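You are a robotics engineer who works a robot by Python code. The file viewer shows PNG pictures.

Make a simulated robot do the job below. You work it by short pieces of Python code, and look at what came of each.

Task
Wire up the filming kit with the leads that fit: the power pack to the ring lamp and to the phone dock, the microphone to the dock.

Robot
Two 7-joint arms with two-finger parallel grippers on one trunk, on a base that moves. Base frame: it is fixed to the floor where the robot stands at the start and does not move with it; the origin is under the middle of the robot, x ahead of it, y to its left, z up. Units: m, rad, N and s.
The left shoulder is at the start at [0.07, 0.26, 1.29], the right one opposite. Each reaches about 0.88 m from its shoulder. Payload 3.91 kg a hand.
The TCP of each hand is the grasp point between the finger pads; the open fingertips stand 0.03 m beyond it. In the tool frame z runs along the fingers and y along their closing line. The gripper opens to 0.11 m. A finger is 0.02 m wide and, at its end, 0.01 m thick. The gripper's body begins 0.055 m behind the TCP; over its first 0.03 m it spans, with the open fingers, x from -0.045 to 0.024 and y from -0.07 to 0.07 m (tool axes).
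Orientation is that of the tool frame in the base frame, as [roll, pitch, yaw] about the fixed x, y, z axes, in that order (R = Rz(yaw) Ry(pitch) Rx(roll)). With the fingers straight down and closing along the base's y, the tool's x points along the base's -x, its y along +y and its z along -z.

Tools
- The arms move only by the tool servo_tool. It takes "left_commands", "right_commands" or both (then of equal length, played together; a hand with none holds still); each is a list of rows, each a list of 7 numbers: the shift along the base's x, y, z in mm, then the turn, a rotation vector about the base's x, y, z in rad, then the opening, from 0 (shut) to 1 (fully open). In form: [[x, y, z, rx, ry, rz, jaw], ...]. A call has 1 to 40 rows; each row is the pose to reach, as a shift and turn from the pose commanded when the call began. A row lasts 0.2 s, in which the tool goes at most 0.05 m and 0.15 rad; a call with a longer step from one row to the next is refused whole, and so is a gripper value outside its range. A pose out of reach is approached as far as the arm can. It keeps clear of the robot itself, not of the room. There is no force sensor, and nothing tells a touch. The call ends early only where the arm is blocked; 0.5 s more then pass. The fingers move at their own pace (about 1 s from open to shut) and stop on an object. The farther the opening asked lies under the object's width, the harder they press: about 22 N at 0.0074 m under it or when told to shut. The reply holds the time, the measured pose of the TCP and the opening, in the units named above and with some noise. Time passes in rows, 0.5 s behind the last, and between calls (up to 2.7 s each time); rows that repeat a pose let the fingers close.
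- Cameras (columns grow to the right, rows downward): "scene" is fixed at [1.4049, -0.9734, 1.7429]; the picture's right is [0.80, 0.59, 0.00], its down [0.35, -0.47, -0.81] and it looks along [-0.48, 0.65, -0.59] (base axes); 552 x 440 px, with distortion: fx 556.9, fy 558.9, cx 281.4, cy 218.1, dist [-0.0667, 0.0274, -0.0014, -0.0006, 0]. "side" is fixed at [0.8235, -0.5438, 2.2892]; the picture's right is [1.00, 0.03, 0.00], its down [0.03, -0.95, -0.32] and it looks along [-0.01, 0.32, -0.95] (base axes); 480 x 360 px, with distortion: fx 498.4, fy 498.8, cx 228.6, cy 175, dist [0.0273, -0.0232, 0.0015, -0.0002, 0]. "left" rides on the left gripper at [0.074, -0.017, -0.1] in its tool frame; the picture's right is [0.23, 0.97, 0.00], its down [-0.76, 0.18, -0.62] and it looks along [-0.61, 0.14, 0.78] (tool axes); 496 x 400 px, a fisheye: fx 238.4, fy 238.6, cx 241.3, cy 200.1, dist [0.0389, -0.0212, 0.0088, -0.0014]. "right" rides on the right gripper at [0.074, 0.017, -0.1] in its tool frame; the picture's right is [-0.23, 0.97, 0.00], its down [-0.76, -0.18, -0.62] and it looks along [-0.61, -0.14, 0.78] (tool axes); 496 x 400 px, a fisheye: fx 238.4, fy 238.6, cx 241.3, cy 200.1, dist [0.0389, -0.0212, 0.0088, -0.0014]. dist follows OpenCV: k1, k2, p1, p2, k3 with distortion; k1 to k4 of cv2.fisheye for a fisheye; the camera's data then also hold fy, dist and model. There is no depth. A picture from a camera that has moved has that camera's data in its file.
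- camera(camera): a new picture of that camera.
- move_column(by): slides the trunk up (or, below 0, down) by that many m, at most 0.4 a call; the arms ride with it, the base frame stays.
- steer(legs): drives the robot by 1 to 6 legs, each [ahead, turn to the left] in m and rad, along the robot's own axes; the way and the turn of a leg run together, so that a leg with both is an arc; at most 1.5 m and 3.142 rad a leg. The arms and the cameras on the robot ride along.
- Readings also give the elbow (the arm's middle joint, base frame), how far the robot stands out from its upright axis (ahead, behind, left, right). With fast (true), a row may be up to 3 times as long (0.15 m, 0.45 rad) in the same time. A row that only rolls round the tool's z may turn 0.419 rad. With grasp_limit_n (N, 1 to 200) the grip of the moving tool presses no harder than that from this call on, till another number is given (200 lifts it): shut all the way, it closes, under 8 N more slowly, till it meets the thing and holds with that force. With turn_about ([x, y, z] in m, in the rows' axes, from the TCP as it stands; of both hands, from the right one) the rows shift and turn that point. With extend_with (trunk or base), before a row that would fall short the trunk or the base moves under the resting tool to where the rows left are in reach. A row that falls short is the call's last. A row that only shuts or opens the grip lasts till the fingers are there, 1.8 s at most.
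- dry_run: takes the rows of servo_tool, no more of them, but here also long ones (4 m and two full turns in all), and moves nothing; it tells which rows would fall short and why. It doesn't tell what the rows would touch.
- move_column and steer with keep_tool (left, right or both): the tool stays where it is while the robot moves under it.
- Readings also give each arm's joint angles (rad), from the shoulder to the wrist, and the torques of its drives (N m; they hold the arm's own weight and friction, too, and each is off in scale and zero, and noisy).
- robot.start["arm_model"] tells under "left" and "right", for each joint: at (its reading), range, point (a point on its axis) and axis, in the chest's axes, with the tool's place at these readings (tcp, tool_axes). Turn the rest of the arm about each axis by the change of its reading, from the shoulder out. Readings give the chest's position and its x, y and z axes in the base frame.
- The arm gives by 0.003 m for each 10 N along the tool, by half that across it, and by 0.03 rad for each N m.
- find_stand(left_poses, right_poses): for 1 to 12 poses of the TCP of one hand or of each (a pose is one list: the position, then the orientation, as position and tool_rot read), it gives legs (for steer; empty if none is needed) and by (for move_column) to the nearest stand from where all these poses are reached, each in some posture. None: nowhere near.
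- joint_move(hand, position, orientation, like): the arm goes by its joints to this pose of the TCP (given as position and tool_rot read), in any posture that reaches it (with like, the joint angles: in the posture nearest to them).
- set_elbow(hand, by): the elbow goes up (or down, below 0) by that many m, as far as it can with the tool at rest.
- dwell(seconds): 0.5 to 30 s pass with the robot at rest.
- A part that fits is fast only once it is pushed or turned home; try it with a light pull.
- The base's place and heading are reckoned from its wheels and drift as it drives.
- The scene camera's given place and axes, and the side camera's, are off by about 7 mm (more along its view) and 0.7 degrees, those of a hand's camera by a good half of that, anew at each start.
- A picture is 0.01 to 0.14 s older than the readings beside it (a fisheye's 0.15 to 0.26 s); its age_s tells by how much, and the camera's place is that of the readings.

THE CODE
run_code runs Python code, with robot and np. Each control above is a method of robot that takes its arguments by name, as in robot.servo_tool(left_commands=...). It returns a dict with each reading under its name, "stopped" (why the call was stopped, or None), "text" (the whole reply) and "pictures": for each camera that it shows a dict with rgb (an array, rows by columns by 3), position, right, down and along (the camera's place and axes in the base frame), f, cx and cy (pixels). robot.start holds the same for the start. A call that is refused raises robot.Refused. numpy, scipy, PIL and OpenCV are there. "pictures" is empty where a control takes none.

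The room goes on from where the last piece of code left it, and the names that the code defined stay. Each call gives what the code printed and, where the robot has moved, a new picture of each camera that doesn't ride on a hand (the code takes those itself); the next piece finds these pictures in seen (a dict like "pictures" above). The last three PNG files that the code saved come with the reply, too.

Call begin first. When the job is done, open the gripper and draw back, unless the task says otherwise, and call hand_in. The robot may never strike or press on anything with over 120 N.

Request:
begin()

```text
The code runs in /workdir/runs/start0.
time_s: 0.0
left_position: [0.3463, 0.1692, 1.1458]
left_tool_rot: [-3.142, 0.001, -3.14]
left_finger_gap: 0.1099
left_joint angles: [2.011, 0.476, -1.576, 2.496, -1.365, 0.389, -2.653]
left_joint torques: [14.17, 0.32, 5.44, -4.96, -0.19, -0.12, -0.2]
left_elbow: [0.3864, 0.4044, 1.4367]
right_position: [0.3522, -0.1613, 1.1012]
right_tool_rot: [3.14, 0.0, -3.141]
right_finger_gap: 0.11
right_joint angles: [1.833, 0.431, -1.545, 2.491, -1.459, 0.251, -2.635]
right_joint torques: [16.77, -0.37, 6.34, -1.86, 0.03, 0.06, -0.02]
right_elbow: [0.4158, -0.3888, 1.3834]
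trunk travel left (down, up): [-0.8, 0.14]
robot x, y, heading: [-0.0054, 0.0004, 0.003]
stands out: [0.492, 0.284, 0.472, 0.458]
chest position: [0.0008, 0.0009, 1.2909]
chest axes: [[1.0, 0.0, -0.0002], [0.0, 1.0, 0.0], [0.0002, 0.0, 1.0]]
at 0 s; pictures: scene, side
```

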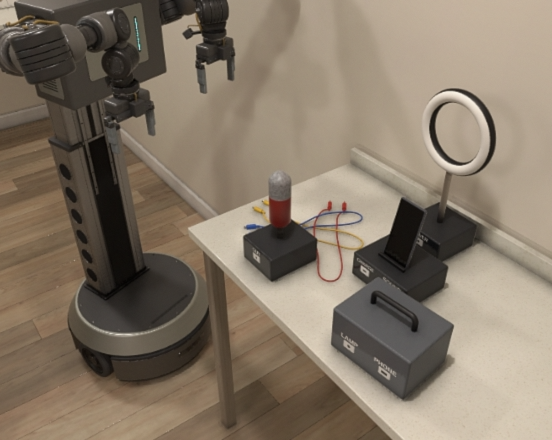

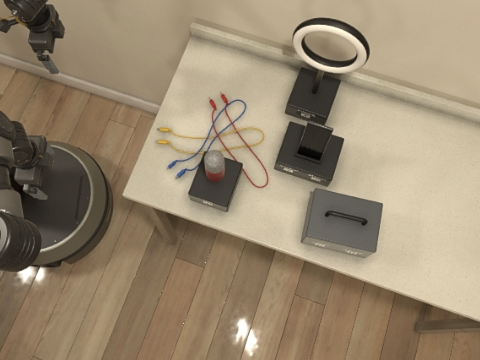

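```python
import numpy as np, cv2, json
from PIL import Image
s=robot.start
for k,v in s.items():
    if k not in('pictures','text'): print(k,v)
for c,p in s['pictures'].items():
    print(c,{k:v for k,v in p.items() if k!='rgb'})
    im=Image.fromarray(p['rgb']); im.resize((im.width*3,im.height*3),Image.LANCZOS).save(f'{c}_big.png')
```

```text
stopped None
time_s 0.0
left_position [0.3463, 0.1692, 1.1458]
left_tool_rot [-3.142, 0.001, -3.14]
left_finger_gap 0.1099
left_joint angles [2.011, 0.476, -1.576, 2.496, -1.365, 0.389, -2.653]
left_joint torques [14.17, 0.32, 5.44, -4.96, -0.19, -0.12, -0.2]
left_elbow [0.3864, 0.4044, 1.4367]
right_position [0.3522, -0.1613, 1.1012]
right_tool_rot [3.14, 0.0, -3.141]
right_finger_gap 0.11
right_joint angles [1.833, 0.431, -1.545, 2.491, -1.459, 0.251, -2.635]
right_joint torques [16.77, -0.37, 6.34, -1.86, 0.03, 0.06, -0.02]
right_elbow [0.4158, -0.3888, 1.3834]
trunk travel left (down, up) [-0.8, 0.14]
robot x, y, heading [-0.0054, 0.0004, 0.003]
stands out [0.492, 0.284, 0.472, 0.458]
chest position [0.0008, 0.0009, 1.2909]
chest axes [[1.0, 0.0, -0.0002], [0.0, 1.0, 0.0], [0.0002, 0.0, 1.0]]
arm_model {'left': {'at': [2.01114, 0.47578, -1.57621, 2.49547, -1.36555, 0.39008, -2.65238], 'range': [[-1.15192, 2.96706], [-0.40143, 2.56563], [-2.56563, 2.56563], [0.03491, 2.51327], [-1.46608, 1.46608], [-2.00713, 2.00713], [-3.00197, 3.00197]], 'point': [[0.0698, 0.1878, 0.0001], [0.0698, 0.2601, 0.0001], [0.1611, 0.3121, 0.0431], [0.387, 0.4059, 0.1494], [0.3215, 0.1833, 0.1176], [0.3475, 0.1695, 0.0459], [0.3475, 0.1695, -0.0091]], 'axis': [[0.0, -1.0, 0.0], [-0.4265, 0.0, 0.9045], [-0.8041, -0.458, -0.3791], [0.4242, 0.0048, -0.9056], [-0.8167, 0.434, -0.3803], [0.4694, 0.883, -0.0004], [0.0001, 0.0004, 1.0]], 'slides': [False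, False, False, False, False, False, False], 'tcp': [0.3475, 0.1694, -0.1441], 'tool_axes': [[-1.0, -0.0006, 0.0001], [-0.0006, 1.0, -0.0004], [-0.0001, -0.0004, -1.0]]}, 'right': {'at': [1.83242, 0.43127, -1.54462, 2.49111, -1.45997, 0.2508, -2.63562], 'range': [[-1.15192, 2.96706], [-0.40143, 2.56563], [-2.56563, 2.56563], [0.03491, 2.51327], [-1.46608, 1.46608], [-2.00713, 2.00713], [-3.00197, 3.00197]], 'point': [[0.0698, -0.1878, 0.0001], [0.0698, -0.2602, 0.0001], [0.1694, -0.3076, 0.0268], [0.4141, -0.3902, 0.0932], [0.3341, -0.1708, 0.0762], [0.351, -0.1614, 0.0011], [0.3509, -0.1613, -0.0539]], 'axis': [[0.0, -1.0, 0.0], [0.2588, 0.0, -0.9659], [0.8775, -0.418, 0.2351], [-0.2693, -0.0237, 0.9628], [0.8472, 0.4696, 0.2485], [-0.485, 0.8745, 0.0008], [0.0, 0.0009, -1.0]], 'slides': [False, False, False, False, False, False, False], 'tcp': [0.3509, -0.1612, -0.1889], 'tool_axes': [[-1.0, -0.0004, 0.0], [-0.0004, 1.0, 0.0009], [0.0, 0.0009, -1.0]]}}
scene {'position': array([ 1.4049, -0.9734,  1.7429]), 'right': array([0.8047, 0.5936, 0.    ]), 'down': array([ 0.3496, -0.4739, -0.8082]), 'along': array([-0.4798,  0.6504, -0.5888]), 'f': 556.9, 'cx': 281.4, 'cy': 218.1, 'fy': 558.9, 'dist': array([-0.0667,  0.0274, -0.0014, -0.0006,  0.    ]), 'model': 'radial', 'age_s': 0.095}
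right {'position': array([ 0.2777, -0.1447,  1.202 ]), 'right': array([2.262e-01, 9.741e-01, 2.000e-04]), 'down': array([ 0.7627, -0.1772,  0.6221]), 'along': array([ 0.606 , -0.1406, -0.783 ]), 'f': 238.4, 'cx': 241.3, 'cy': 200.1, 'fy': 238.6, 'dist': array([ 0.0389, -0.0212,  0.0088, -0.0014]), 'model': 'fisheye', 'age_s': 0.178}
left {'position': array([0.2738, 0.1524, 1.2459]), 'right': array([-2.291e-01,  9.734e-01, -1.000e-04]), 'down': array([0.7614, 0.1792, 0.623 ]), 'along': array([ 0.6065,  0.1426, -0.7822]), 'f': 238.4, 'cx': 241.3, 'cy': 200.1, 'fy': 238.6, 'dist': array([ 0.0389, -0.0212,  0.0088, -0.0014]), 'model': 'fisheye', 'age_s': 0.182}
side {'position': array([ 0.8235, -0.5438,  2.2892]), 'right': array([0.9995, 0.0301, 0.    ]), 'down': array([ 0.0286, -0.9476, -0.3182]), 'along': array([-0.0096,  0.318 , -0.948 ]), 'f': 498.4, 'cx': 228.6, 'cy': 175.0, 'fy': 498.8, 'dist': array([ 0.0273, -0.0232,  0.0015, -0.0002,  0.    ]), 'model': 'radial', 'age_s': 0.088}
at 0 s; pictures: right_big.png, left_big.png, side_big.png
```

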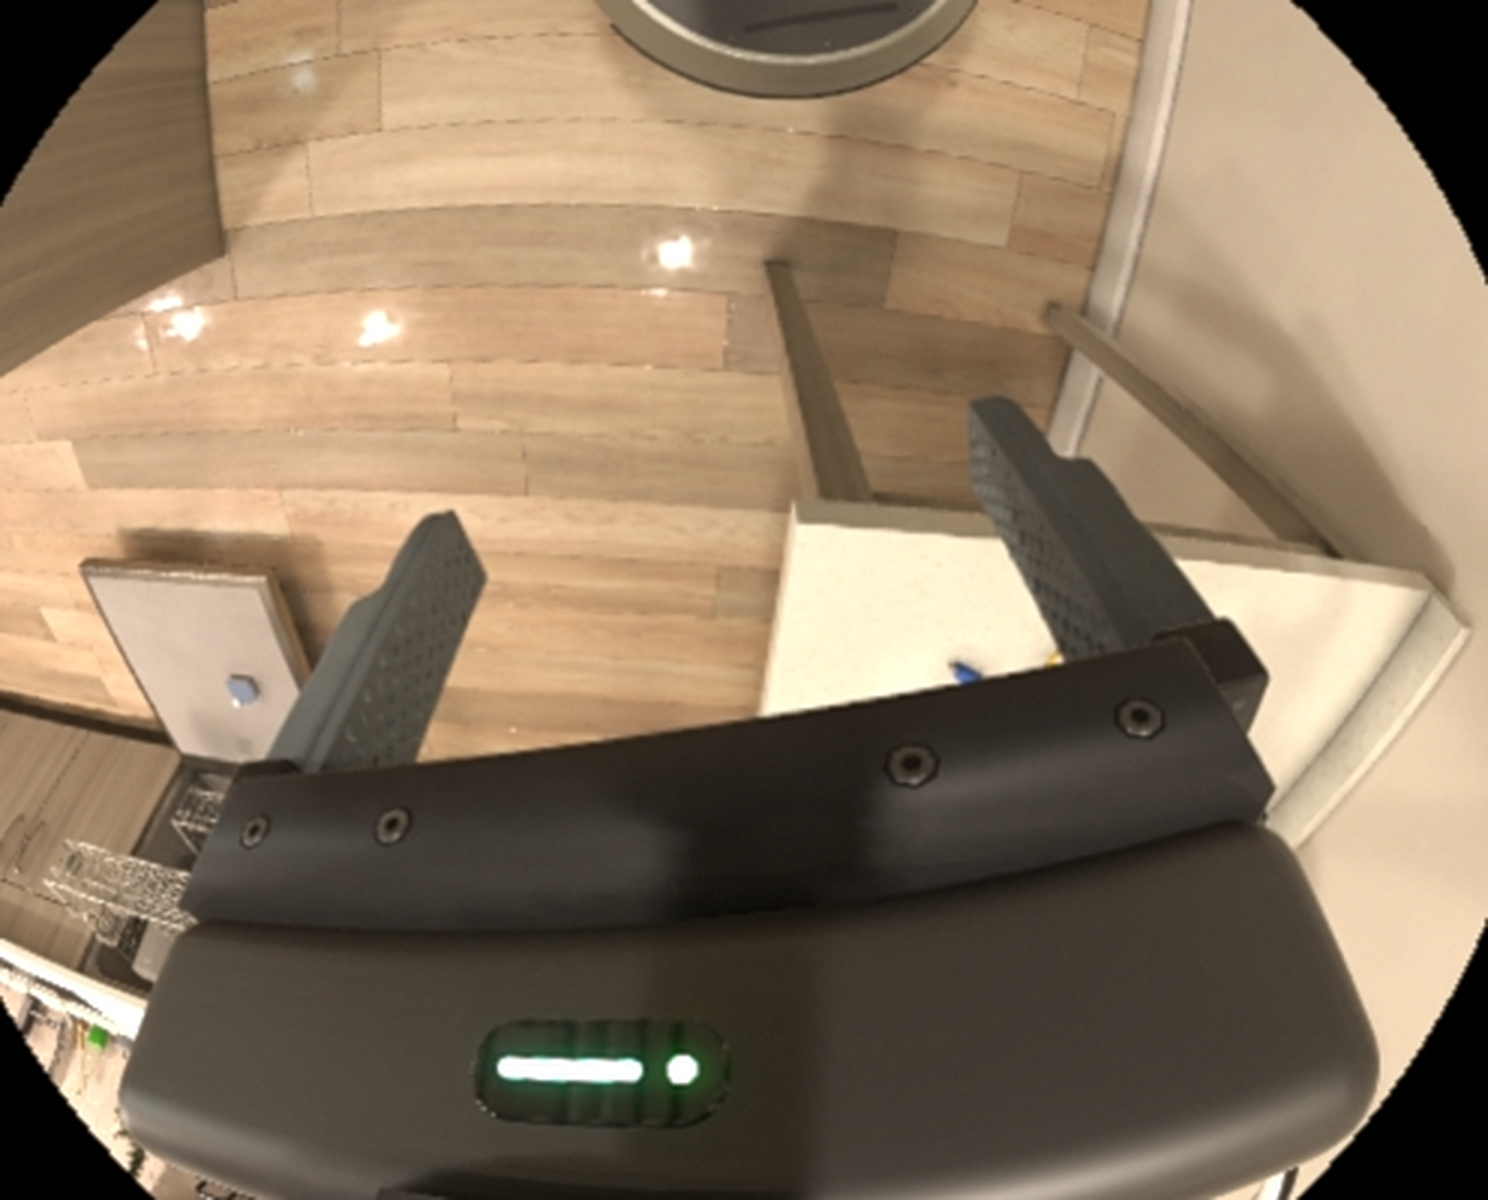

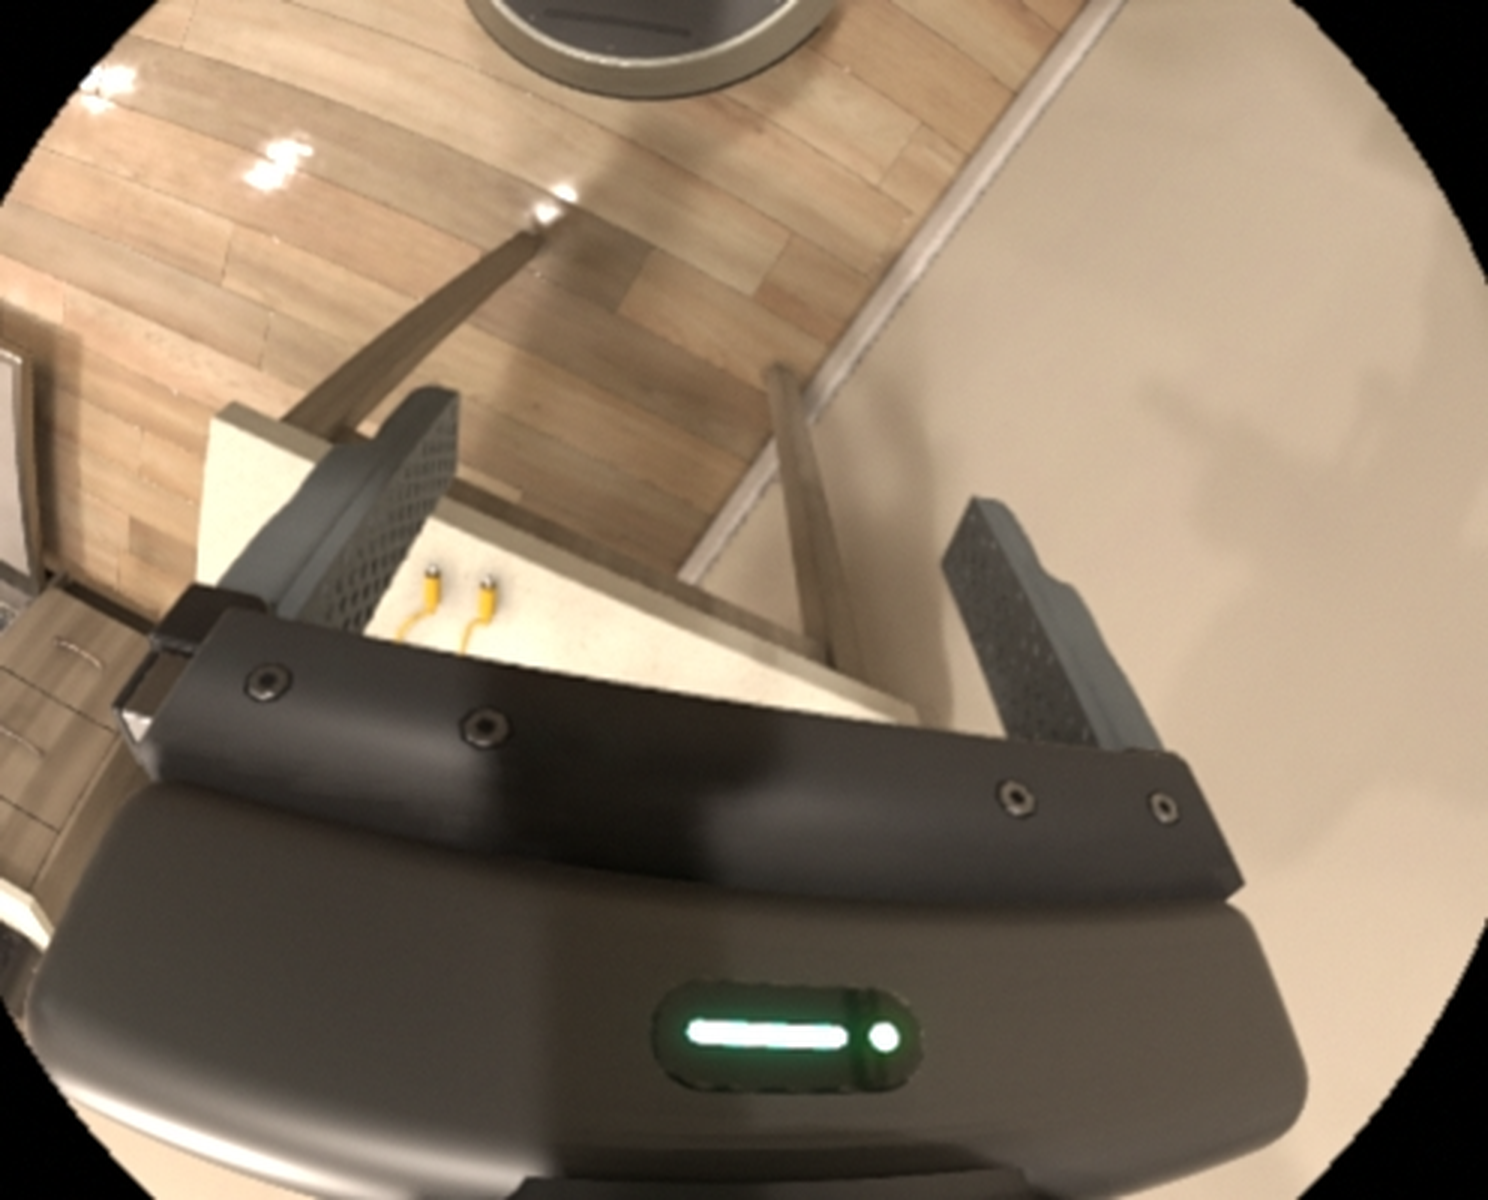

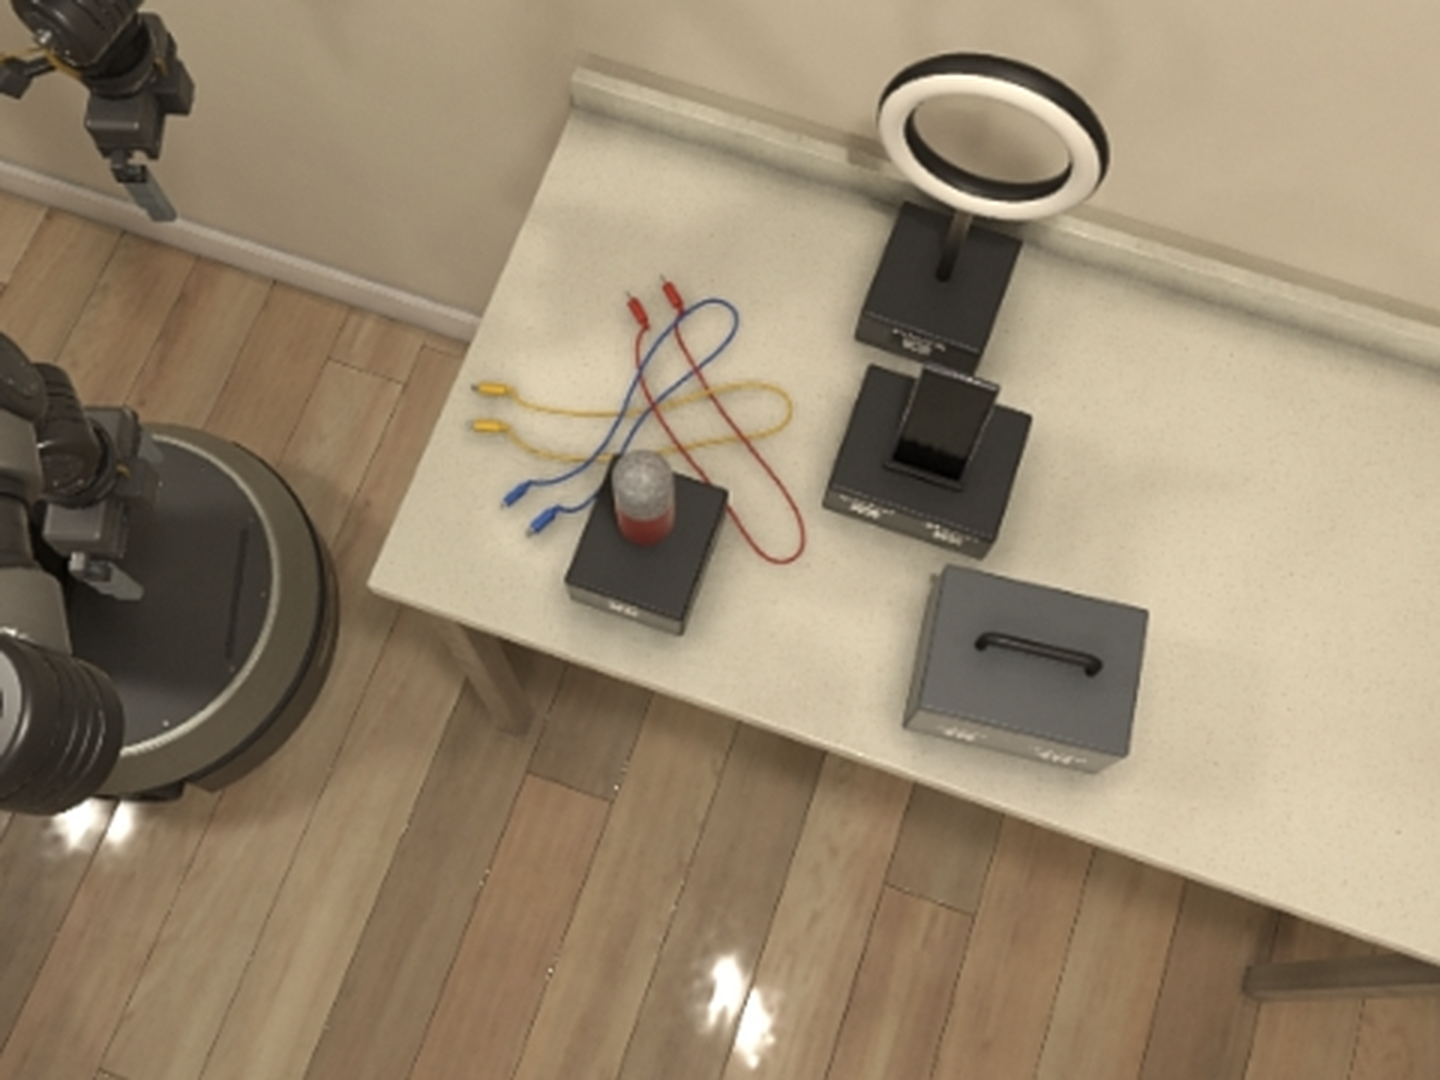

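View /workdir/runs/start0/scene_big.png

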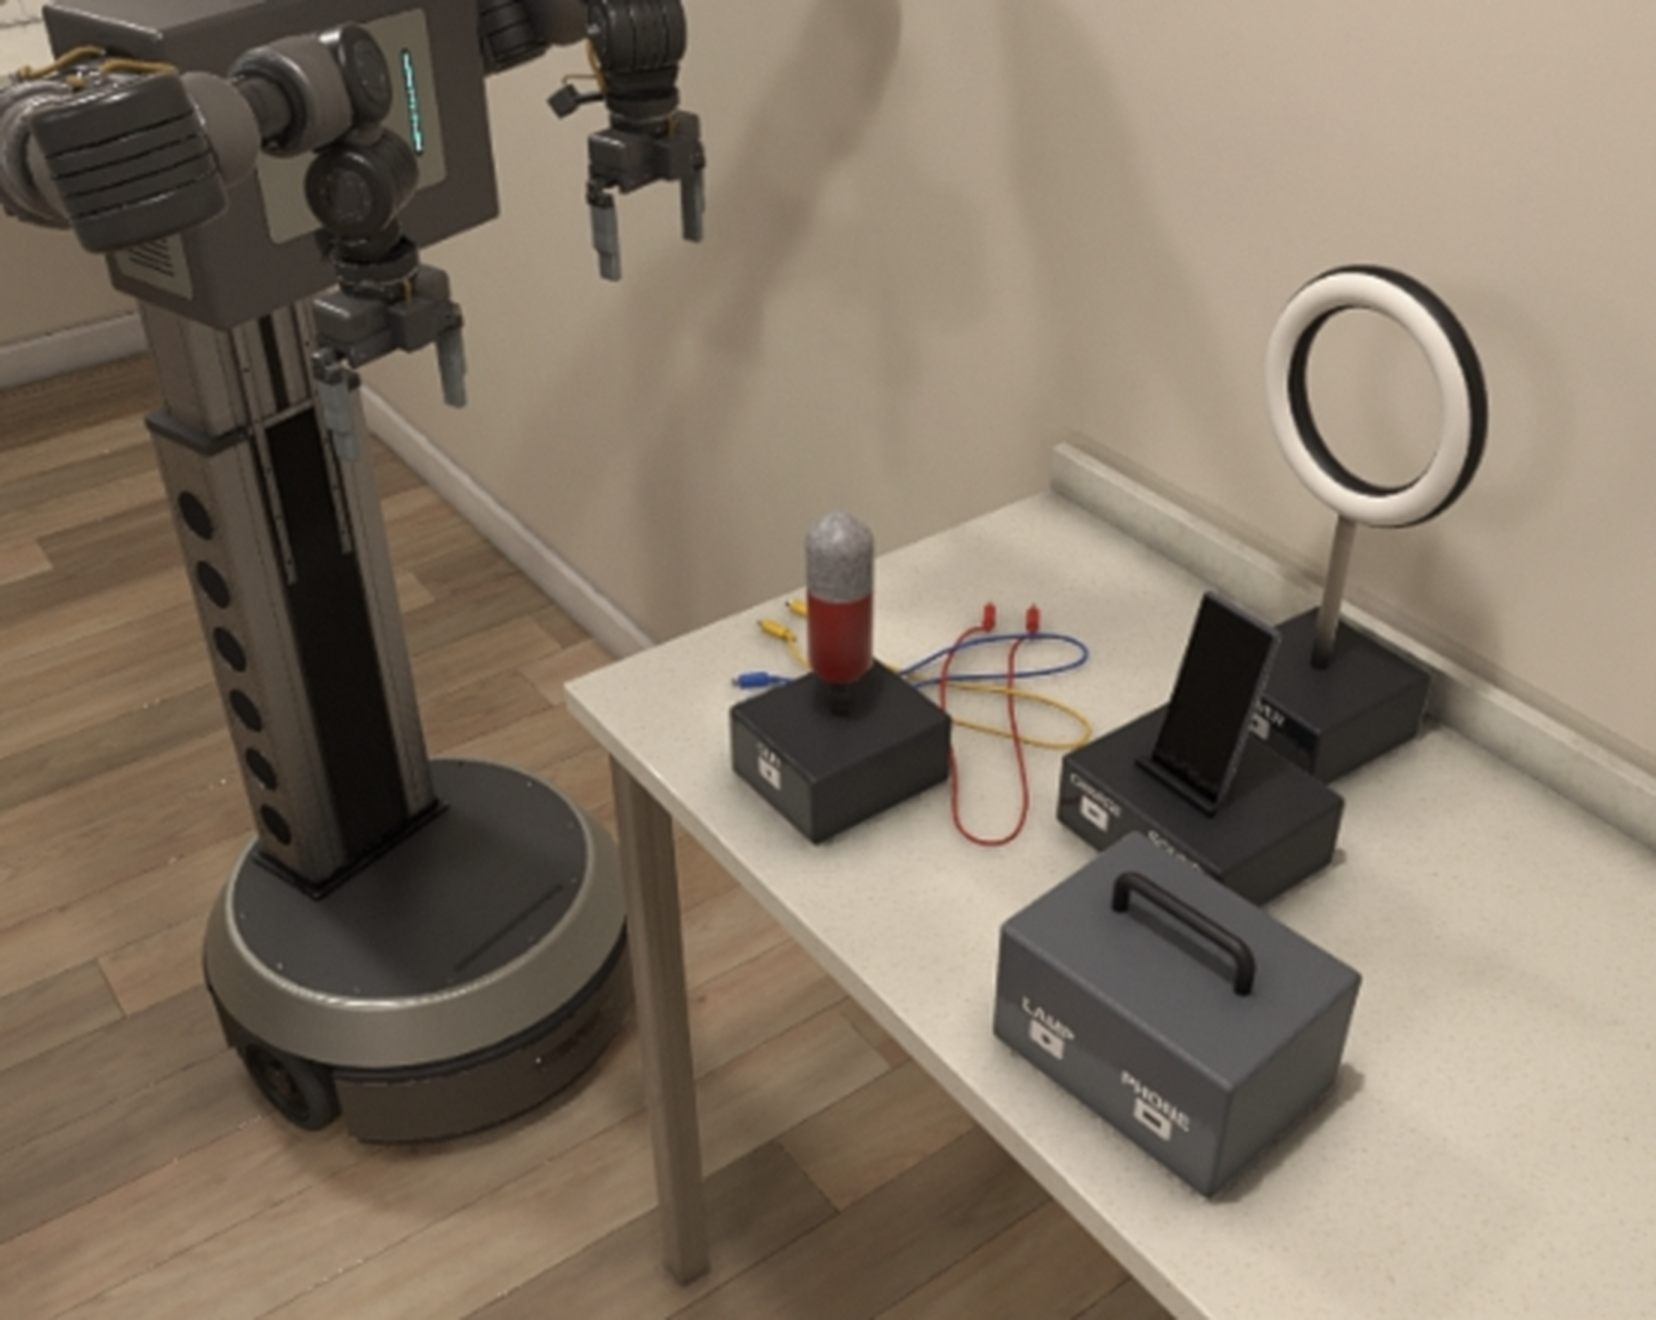

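```python
from scipy.spatial.transform import Rotation as Rot
np.set_printoptions(precision=4,suppress=True,linewidth=150)
def Kmat(p): return np.array([[p['f'],0,p['cx']],[0,p['fy'],p['cy']],[0,0,1.]])
def Rcam(p): return np.stack([p['right'],p['down'],p['along']],1)
def ray(p,uv):
    pts=np.array(uv,float).reshape(-1,1,2)
    if p['model']=='fisheye':
        x=(pts[:,0,0]-p['cx'])/p['f']; y=(pts[:,0,1]-p['cy'])/p['fy']
        td=np.hypot(x,y); th=td.copy(); k=p['dist']
        for i in range(20):
            th=td/(1+k[0]*th**2+k[1]*th**4+k[2]*th**6+k[3]*th**8)
        sc=np.where(td>1e-9,np.sin(th)/np.maximum(td,1e-9),1)
        d=np.stack([x*sc,y*sc,np.cos(th)],1)
    else:
        n=cv2.undistortPoints(pts,Kmat(p),np.array(p['dist'],float)).reshape(-1,2)
        d=np.c_[n,np.ones(len(n))]
    d=d@Rcam(p).T; d/=np.linalg.norm(d,axis=1)[:,None]
    return d[0] if np.ndim(uv)==1 else d
def proj(p,X):
    X=np.array(X,float); one=X.ndim==1; X=X.reshape(-1,3)
    c=(X-p['position'])@Rcam(p)
    if p['model']=='fisheye':
        r=np.hypot(c[:,0],c[:,1]); th=np.arctan2(r,c[:,2]); k=p['dist']
        td=th*(1+k[0]*th**2+k[1]*th**4+k[2]*th**6+k[3]*th**8)
        s=td/np.maximum(r,1e-12)
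        uv=np.stack([p['cx']+p['f']*c[:,0]*s,p['cy']+p['fy']*c[:,1]*s],1)
    else:
        uv=cv2.projectPoints(c,np.zeros(3),np.zeros(3),Kmat(p),np.array(p['dist'],float))[0].reshape(-1,2)
    return uv[0] if one else uv
def tri(obs):
    A=np.zeros((3,3));b=np.zeros(3)
    for p,uv in obs:
        d=ray(p,uv);M=np.eye(3)-np.outer(d,d);A+=M;b+=M@p['position']
    X=np.linalg.solve(A,b)
    return X,[float(np.round(np.linalg.norm(proj(p,X)-uv),2)) for p,uv in obs]
def onz(p,uv,z):
    d=ray(p,uv);return p['position']+d*(z-p['position'][2])/d[2]
def b3(u,v,k=3): return np.array([(u+.5)/k-.5,(v+.5)/k-.5])
P0=s['pictures']; sc0=P0['scene']; sd0=P0['side']
pairs={'table corner':((566,685),(369,584)),'table back':((1052,490),(574,105)),
'mic FL':((731,711),(567,579)),'mic FR':((814,781),(684,618)),'mic BR':((951,720),(728,490)),
'pack FL':((1002,925),(904,724)),'pack FR':((1228,1092),(1128,755)),'pack BR':((1362,977),(1149,610)),'pack BL':((1137,831),(947,565)),
'dock FL':((1063,752),(834,483)),'dock BR':((1343,796),(1031,416)),
'lamp BR':((1429,675),(1022,241)),'lamp FR':((1316,739),(985,349)),
'red1':((989,616),(638,311)),'red2':((1033,620),(673,296)),'yel1':((775,629),(488,427)),'blue':((754,680),(516,494)),'mictop':((840,520),(643,478))}
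for k,(a,b) in pairs.items():
    print(k,*tri([(sc0,b3(*a)),(sd0,b3(*b))]))
```

```text
table corner [ 0.4787 -0.1319  0.8184] [4.21, 3.84]
table back [0.6554 0.4448 0.8156] [3.87, 3.73]
mic FL [ 0.6871 -0.1417  0.8913] [4.55, 3.91]
mic FR [ 0.8022 -0.1793  0.8994] [4.75, 3.89]
mic BR [ 0.8414 -0.045   0.893 ] [4.47, 3.73]
pack FL [ 1.0153 -0.2731  0.9404] [1.43, 1.02]
pack FR [ 1.2079 -0.3022  0.9402] [4.45, 3.02]
pack BR [ 1.2366 -0.1653  0.9399] [3.81, 2.7]
pack BL [ 1.0501 -0.1283  0.9415] [3.53, 2.71]
dock FL [ 0.9444 -0.0395  0.906 ] [4.96, 4.02]
dock BR [1.1434 0.0416 0.9038] [3.65, 2.84]
lamp BR [1.1412 0.2384 0.9016] [4.13, 3.42]
lamp FR [1.0973 0.1143 0.8934] [5.95, 4.79]
red1 [0.7404 0.1795 0.8305] [4.12, 3.69]
red2 [0.7777 0.199  0.8303] [4.04, 3.6]
yel1 [0.5889 0.0395 0.8308] [4.14, 3.76]
blue [ 0.6231 -0.0342  0.8302] [4.38, 3.89]
mictop [ 0.7673 -0.1035  1.0853] [3.33, 2.94]
at 0 s; pictures: none, as the robot has not moved
```

```python
import time
r0=P0['right']
print('cab corner',onz(r0,b3(222,255),0),onz(r0,b3(208,20),0))
print('dw door',[onz(r0,b3(*x),0.15) for x in [(85,563),(272,572),(300,680),(180,760)]])
print('leg',onz(r0,b3(778,263),0),onz(r0,b3(1052,308),0))
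print('edge',[onz(sd0,b3(*x),0.82) for x in [(369,584),(900,772),(1439,960)]], onz(sd0,b3(1250,985),0))
print('back',[onz(sd0,b3(*x),0.82) for x in [(574,105),(1439,385)]])
for k,x in {'lampFL':(860,312),'lampFR':(985,349),'lampBL':(905,203),'lampBR':(1022,241),'dockFL':(834,483),'dockFR':(997,538),'dockBL':(868,366),'dockBR':(1031,416)}.items(): print(k,onz(sd0,b3(*x),0.9))
im=Image.fromarray(sd0['rgb'][10:260,140:400]); im.resize((im.width*5,im.height*5),Image.BICUBIC).save('a.png')
```

```text
cab corner [ 0.1955 -1.0857  0.    ] [-0.2259 -0.9338  0.    ]
dw door [array([ 0.6324, -1.7954,  0.15  ]), array([ 0.8048, -1.2278,  0.15  ]), array([ 1.0958, -1.3574,  0.15  ]), array([ 1.3136, -2.0624,  0.15  ])]
leg [ 0.5368 -0.1151  0.    ] [0.6925 0.3549 0.    ]
edge [array([ 0.486 , -0.1231,  0.82  ]), array([ 1.0253, -0.2987,  0.82  ]), array([ 1.5273, -0.4581,  0.82  ])] [ 1.6416 -0.4548  0.    ]
back [array([0.6645, 0.4523, 0.82  ]), array([1.6046, 0.132 , 0.82  ])]
lampFL [0.9806 0.1596 0.9   ]
lampFR [1.1076 0.1216 0.9   ]
lampBL [1.0288 0.2885 0.9   ]
lampBR [1.1502 0.2468 0.9   ]
dockFL [ 0.9537 -0.0286  0.9   ]
dockFR [ 1.1125 -0.0809  0.9   ]
dockBL [0.9883 0.0991 0.9   ]
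dockBR [1.1512 0.049  0.9   ]
at 0 s; pictures: a.png
```

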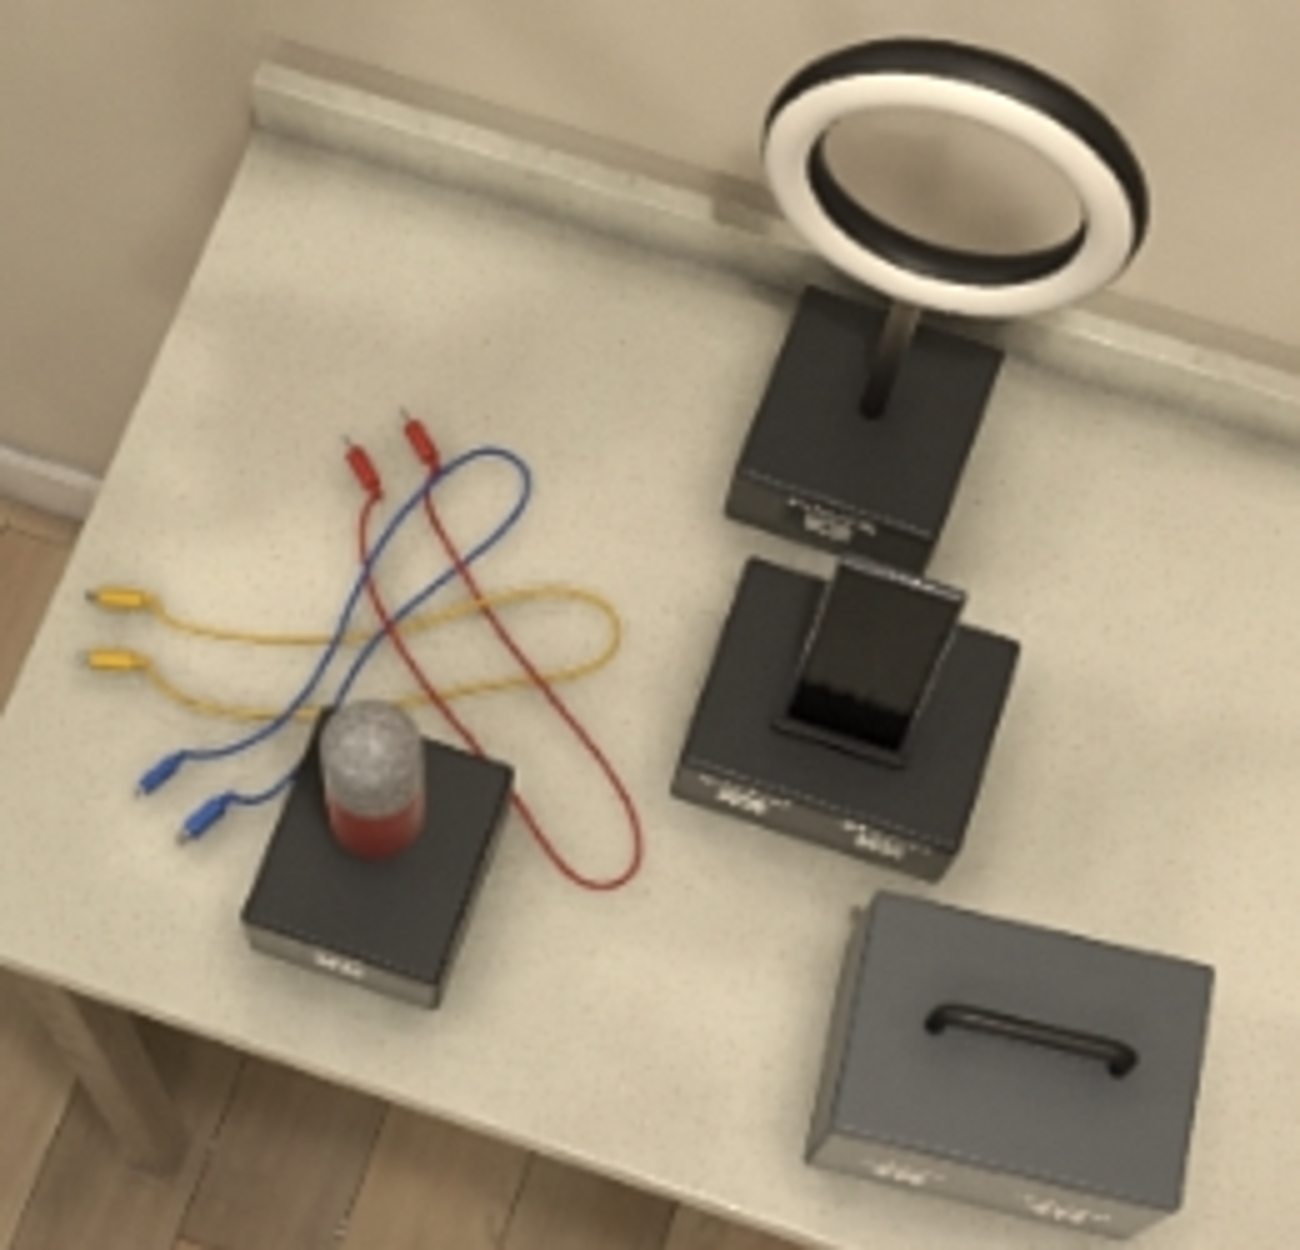

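```python
ST={}
def upd(r):
    for k,v in r.items():
        if k not in('pictures','text'): ST[k]=v
    if r.get('stopped'): print('STOPPED',r['stopped'])
    return r
upd(s)
def cam(c):
    r=upd(robot.camera(camera=c)); return r['pictures'][c]
def save(p,name,k=3,box=None,gamma=1.0):
    a=p['rgb'] if isinstance(p,dict) else p
    if box is not None: a=a[box[1]:box[3],box[0]:box[2]]
    if gamma!=1: a=(255*(a/255.)**gamma).astype(np.uint8)
    im=Image.fromarray(a); im.resize((int(im.width*k),int(im.height*k)),Image.BICUBIC).save(name)
r=upd(robot.steer(legs=[[0,-0.9]])); print(r['text'])
pr=cam('right'); pl=cam('left'); save(pr,'a.png',2); save(pl,'b.png',2)
```

```text
time_s: 2.9
left_position: [0.3518, -0.1627, 1.1453]
left_tool_rot: [-3.137, 0.001, 2.252]
left_finger_gap: 0.1099
left_joint angles: [2.012, 0.476, -1.574, 2.496, -1.367, 0.391, -2.651]
left_joint torques: [13.63, 0.64, 5.35, -4.88, -0.05, -0.13, -0.14]
left_elbow: [0.5604, -0.0438, 1.4378]
right_position: [0.0957, -0.3732, 1.1007]
right_tool_rot: [3.141, 0.0, 2.253]
right_finger_gap: 0.11
right_joint angles: [1.831, 0.433, -1.545, 2.492, -1.461, 0.25, -2.635]
right_joint torques: [17.28, -0.43, 6.19, -1.97, -0.14, 0.11, 0.07]
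right_elbow: [-0.0406, -0.5671, 1.3814]
trunk travel left (down, up): [-0.8, 0.14]
robot x, y, heading: [-0.0018, 0.0019, -0.891]
stands out: [0.492, 0.284, 0.473, 0.458]
chest position: [0.0009, 0.0002, 1.2895]
chest axes: [[0.6306, -0.7761, -0.0001], [0.7761, 0.6306, -0.0007], [0.0006, 0.0004, 1.0]]
at 3 s; pictures: scene, side, a.png, b.png
```

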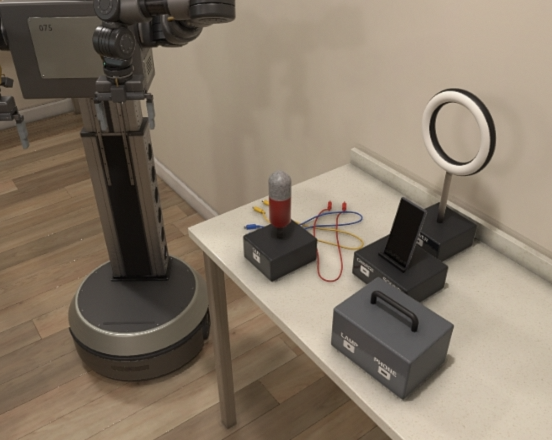

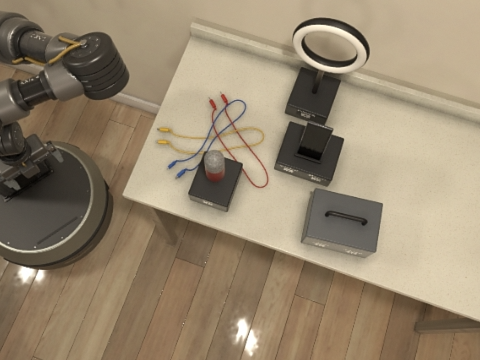

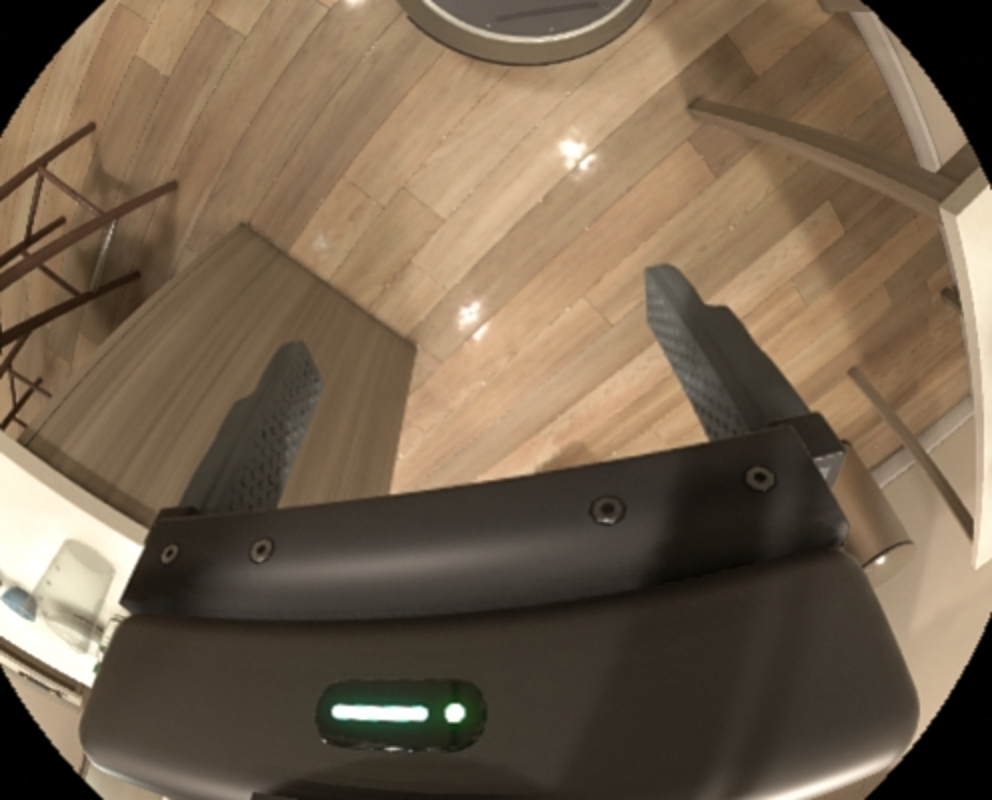

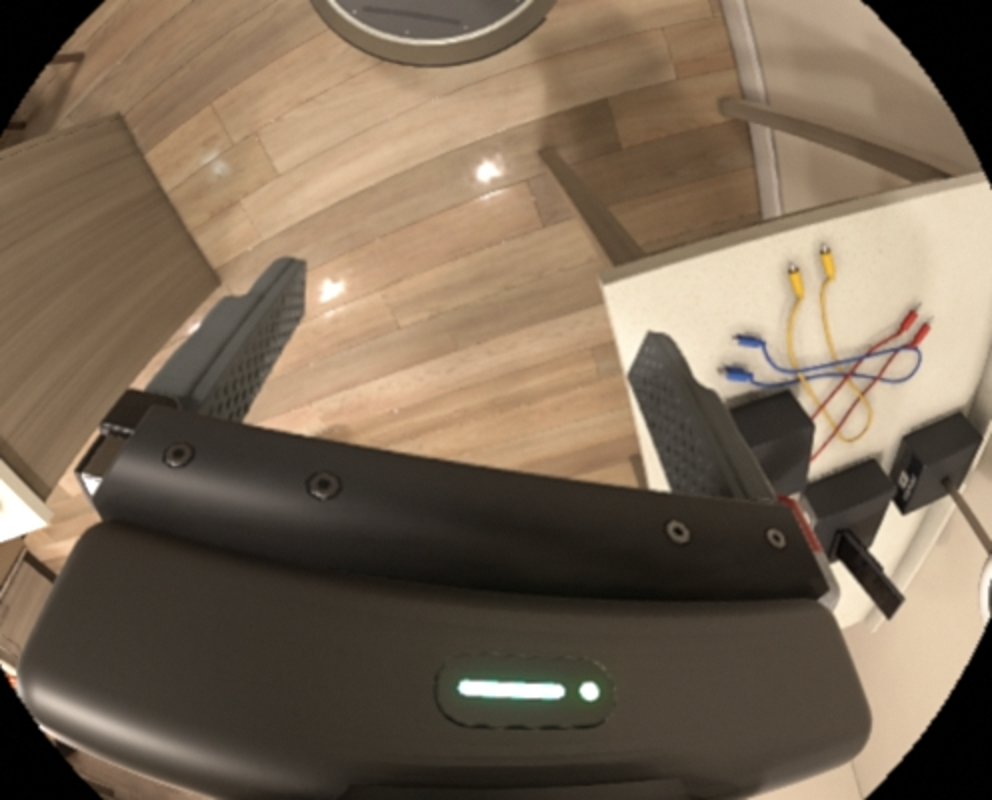

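```python
r=upd(robot.steer(legs=[[0,-1.25+0.891],[0.25,0],[0.516,0.939]])); print(r['robot x, y, heading'])
if not r['stopped']:
    r=upd(robot.steer(legs=[[0.30,0]])); print(r['robot x, y, heading'])
pr=cam('right'); pl=cam('left'); save(pr,'a.png',2); save(pl,'b.png',2)
```

```text
[0.4437, -0.591, -0.324]
[0.7321, -0.6855, -0.321]
at 12 s; pictures: scene, side, a.png, b.png
```

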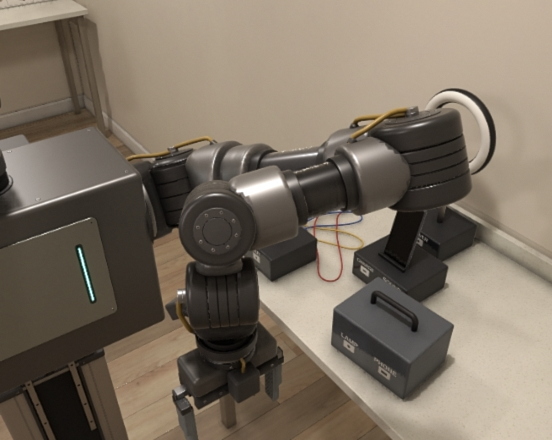

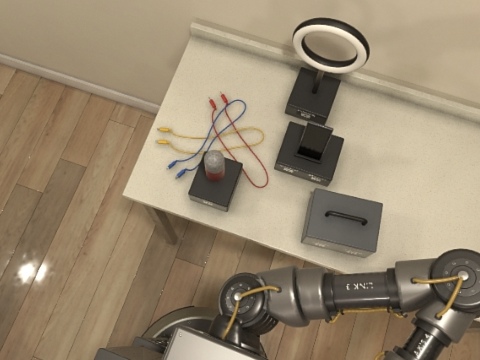

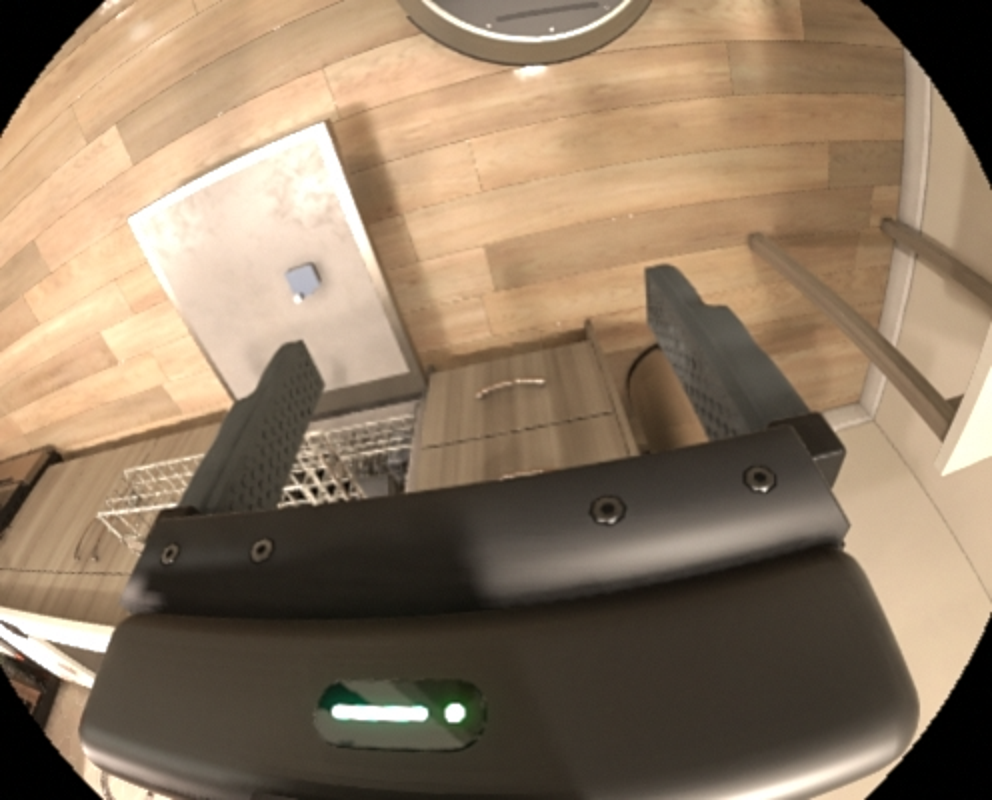

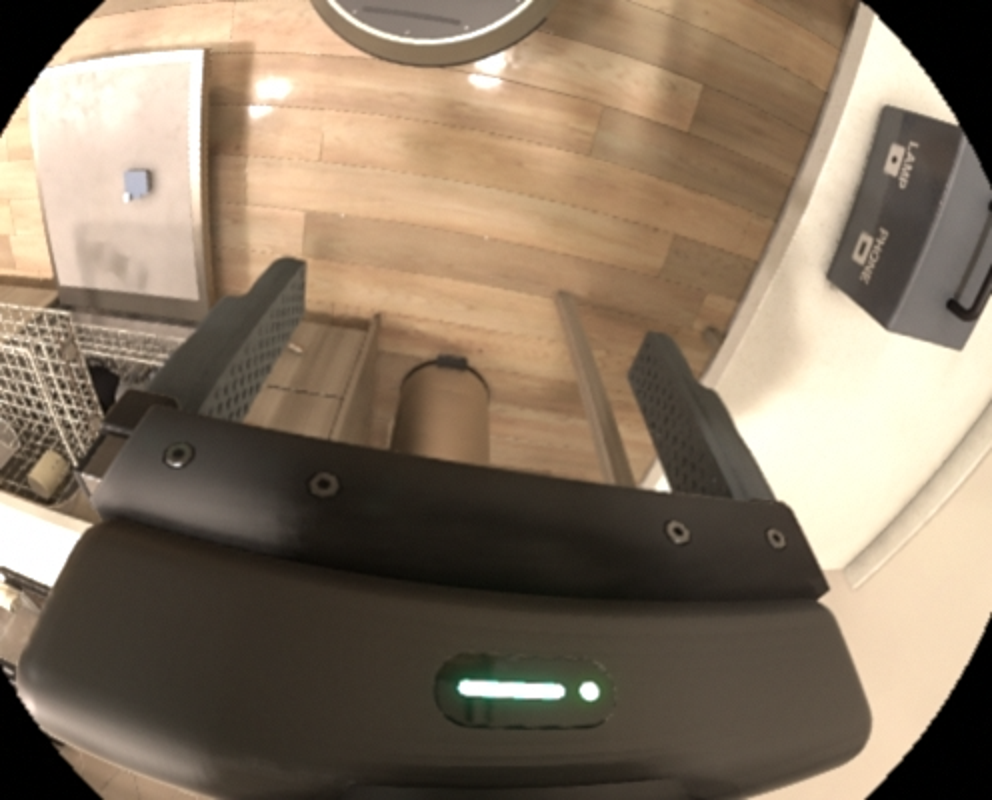

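```python
r=upd(robot.steer(legs=[[0,1.26+0.321]])); print(r['text'])
pr=cam('right'); pl=cam('left'); save(pr,'a.png',2); save(pl,'b.png',2)
```

```text
time_s: 15.7
left_position: [0.6974, -0.2984, 1.1465]
left_tool_rot: [-3.14, -0.001, -1.936]
left_finger_gap: 0.1099
left_joint angles: [2.011, 0.476, -1.573, 2.496, -1.367, 0.393, -2.651]
left_joint torques: [13.04, -0.06, 5.49, -5.45, -0.26, -0.14, -0.16]
left_elbow: [0.4951, -0.1784, 1.4427]
right_position: [1.0074, -0.415, 1.0997]
right_tool_rot: [-3.141, 0.0, -1.937]
right_finger_gap: 0.11
right_joint angles: [1.831, 0.431, -1.543, 2.494, -1.461, 0.25, -2.634]
right_joint torques: [16.95, 0.0, 6.26, -2.07, 0.05, 0.11, 0.09]
right_elbow: [1.2429, -0.44, 1.3816]
trunk travel left (down, up): [-0.8, 0.14]
robot x, y, heading: [0.7289, -0.6865, 1.203]
stands out: [0.492, 0.284, 0.473, 0.458]
chest position: [0.7306, -0.6831, 1.2901]
chest axes: [[0.3594, 0.9332, -0.0001], [-0.9332, 0.3594, -0.0008], [-0.0007, 0.0003, 1.0]]
at 16 s; pictures: scene, side, a.png, b.png
```

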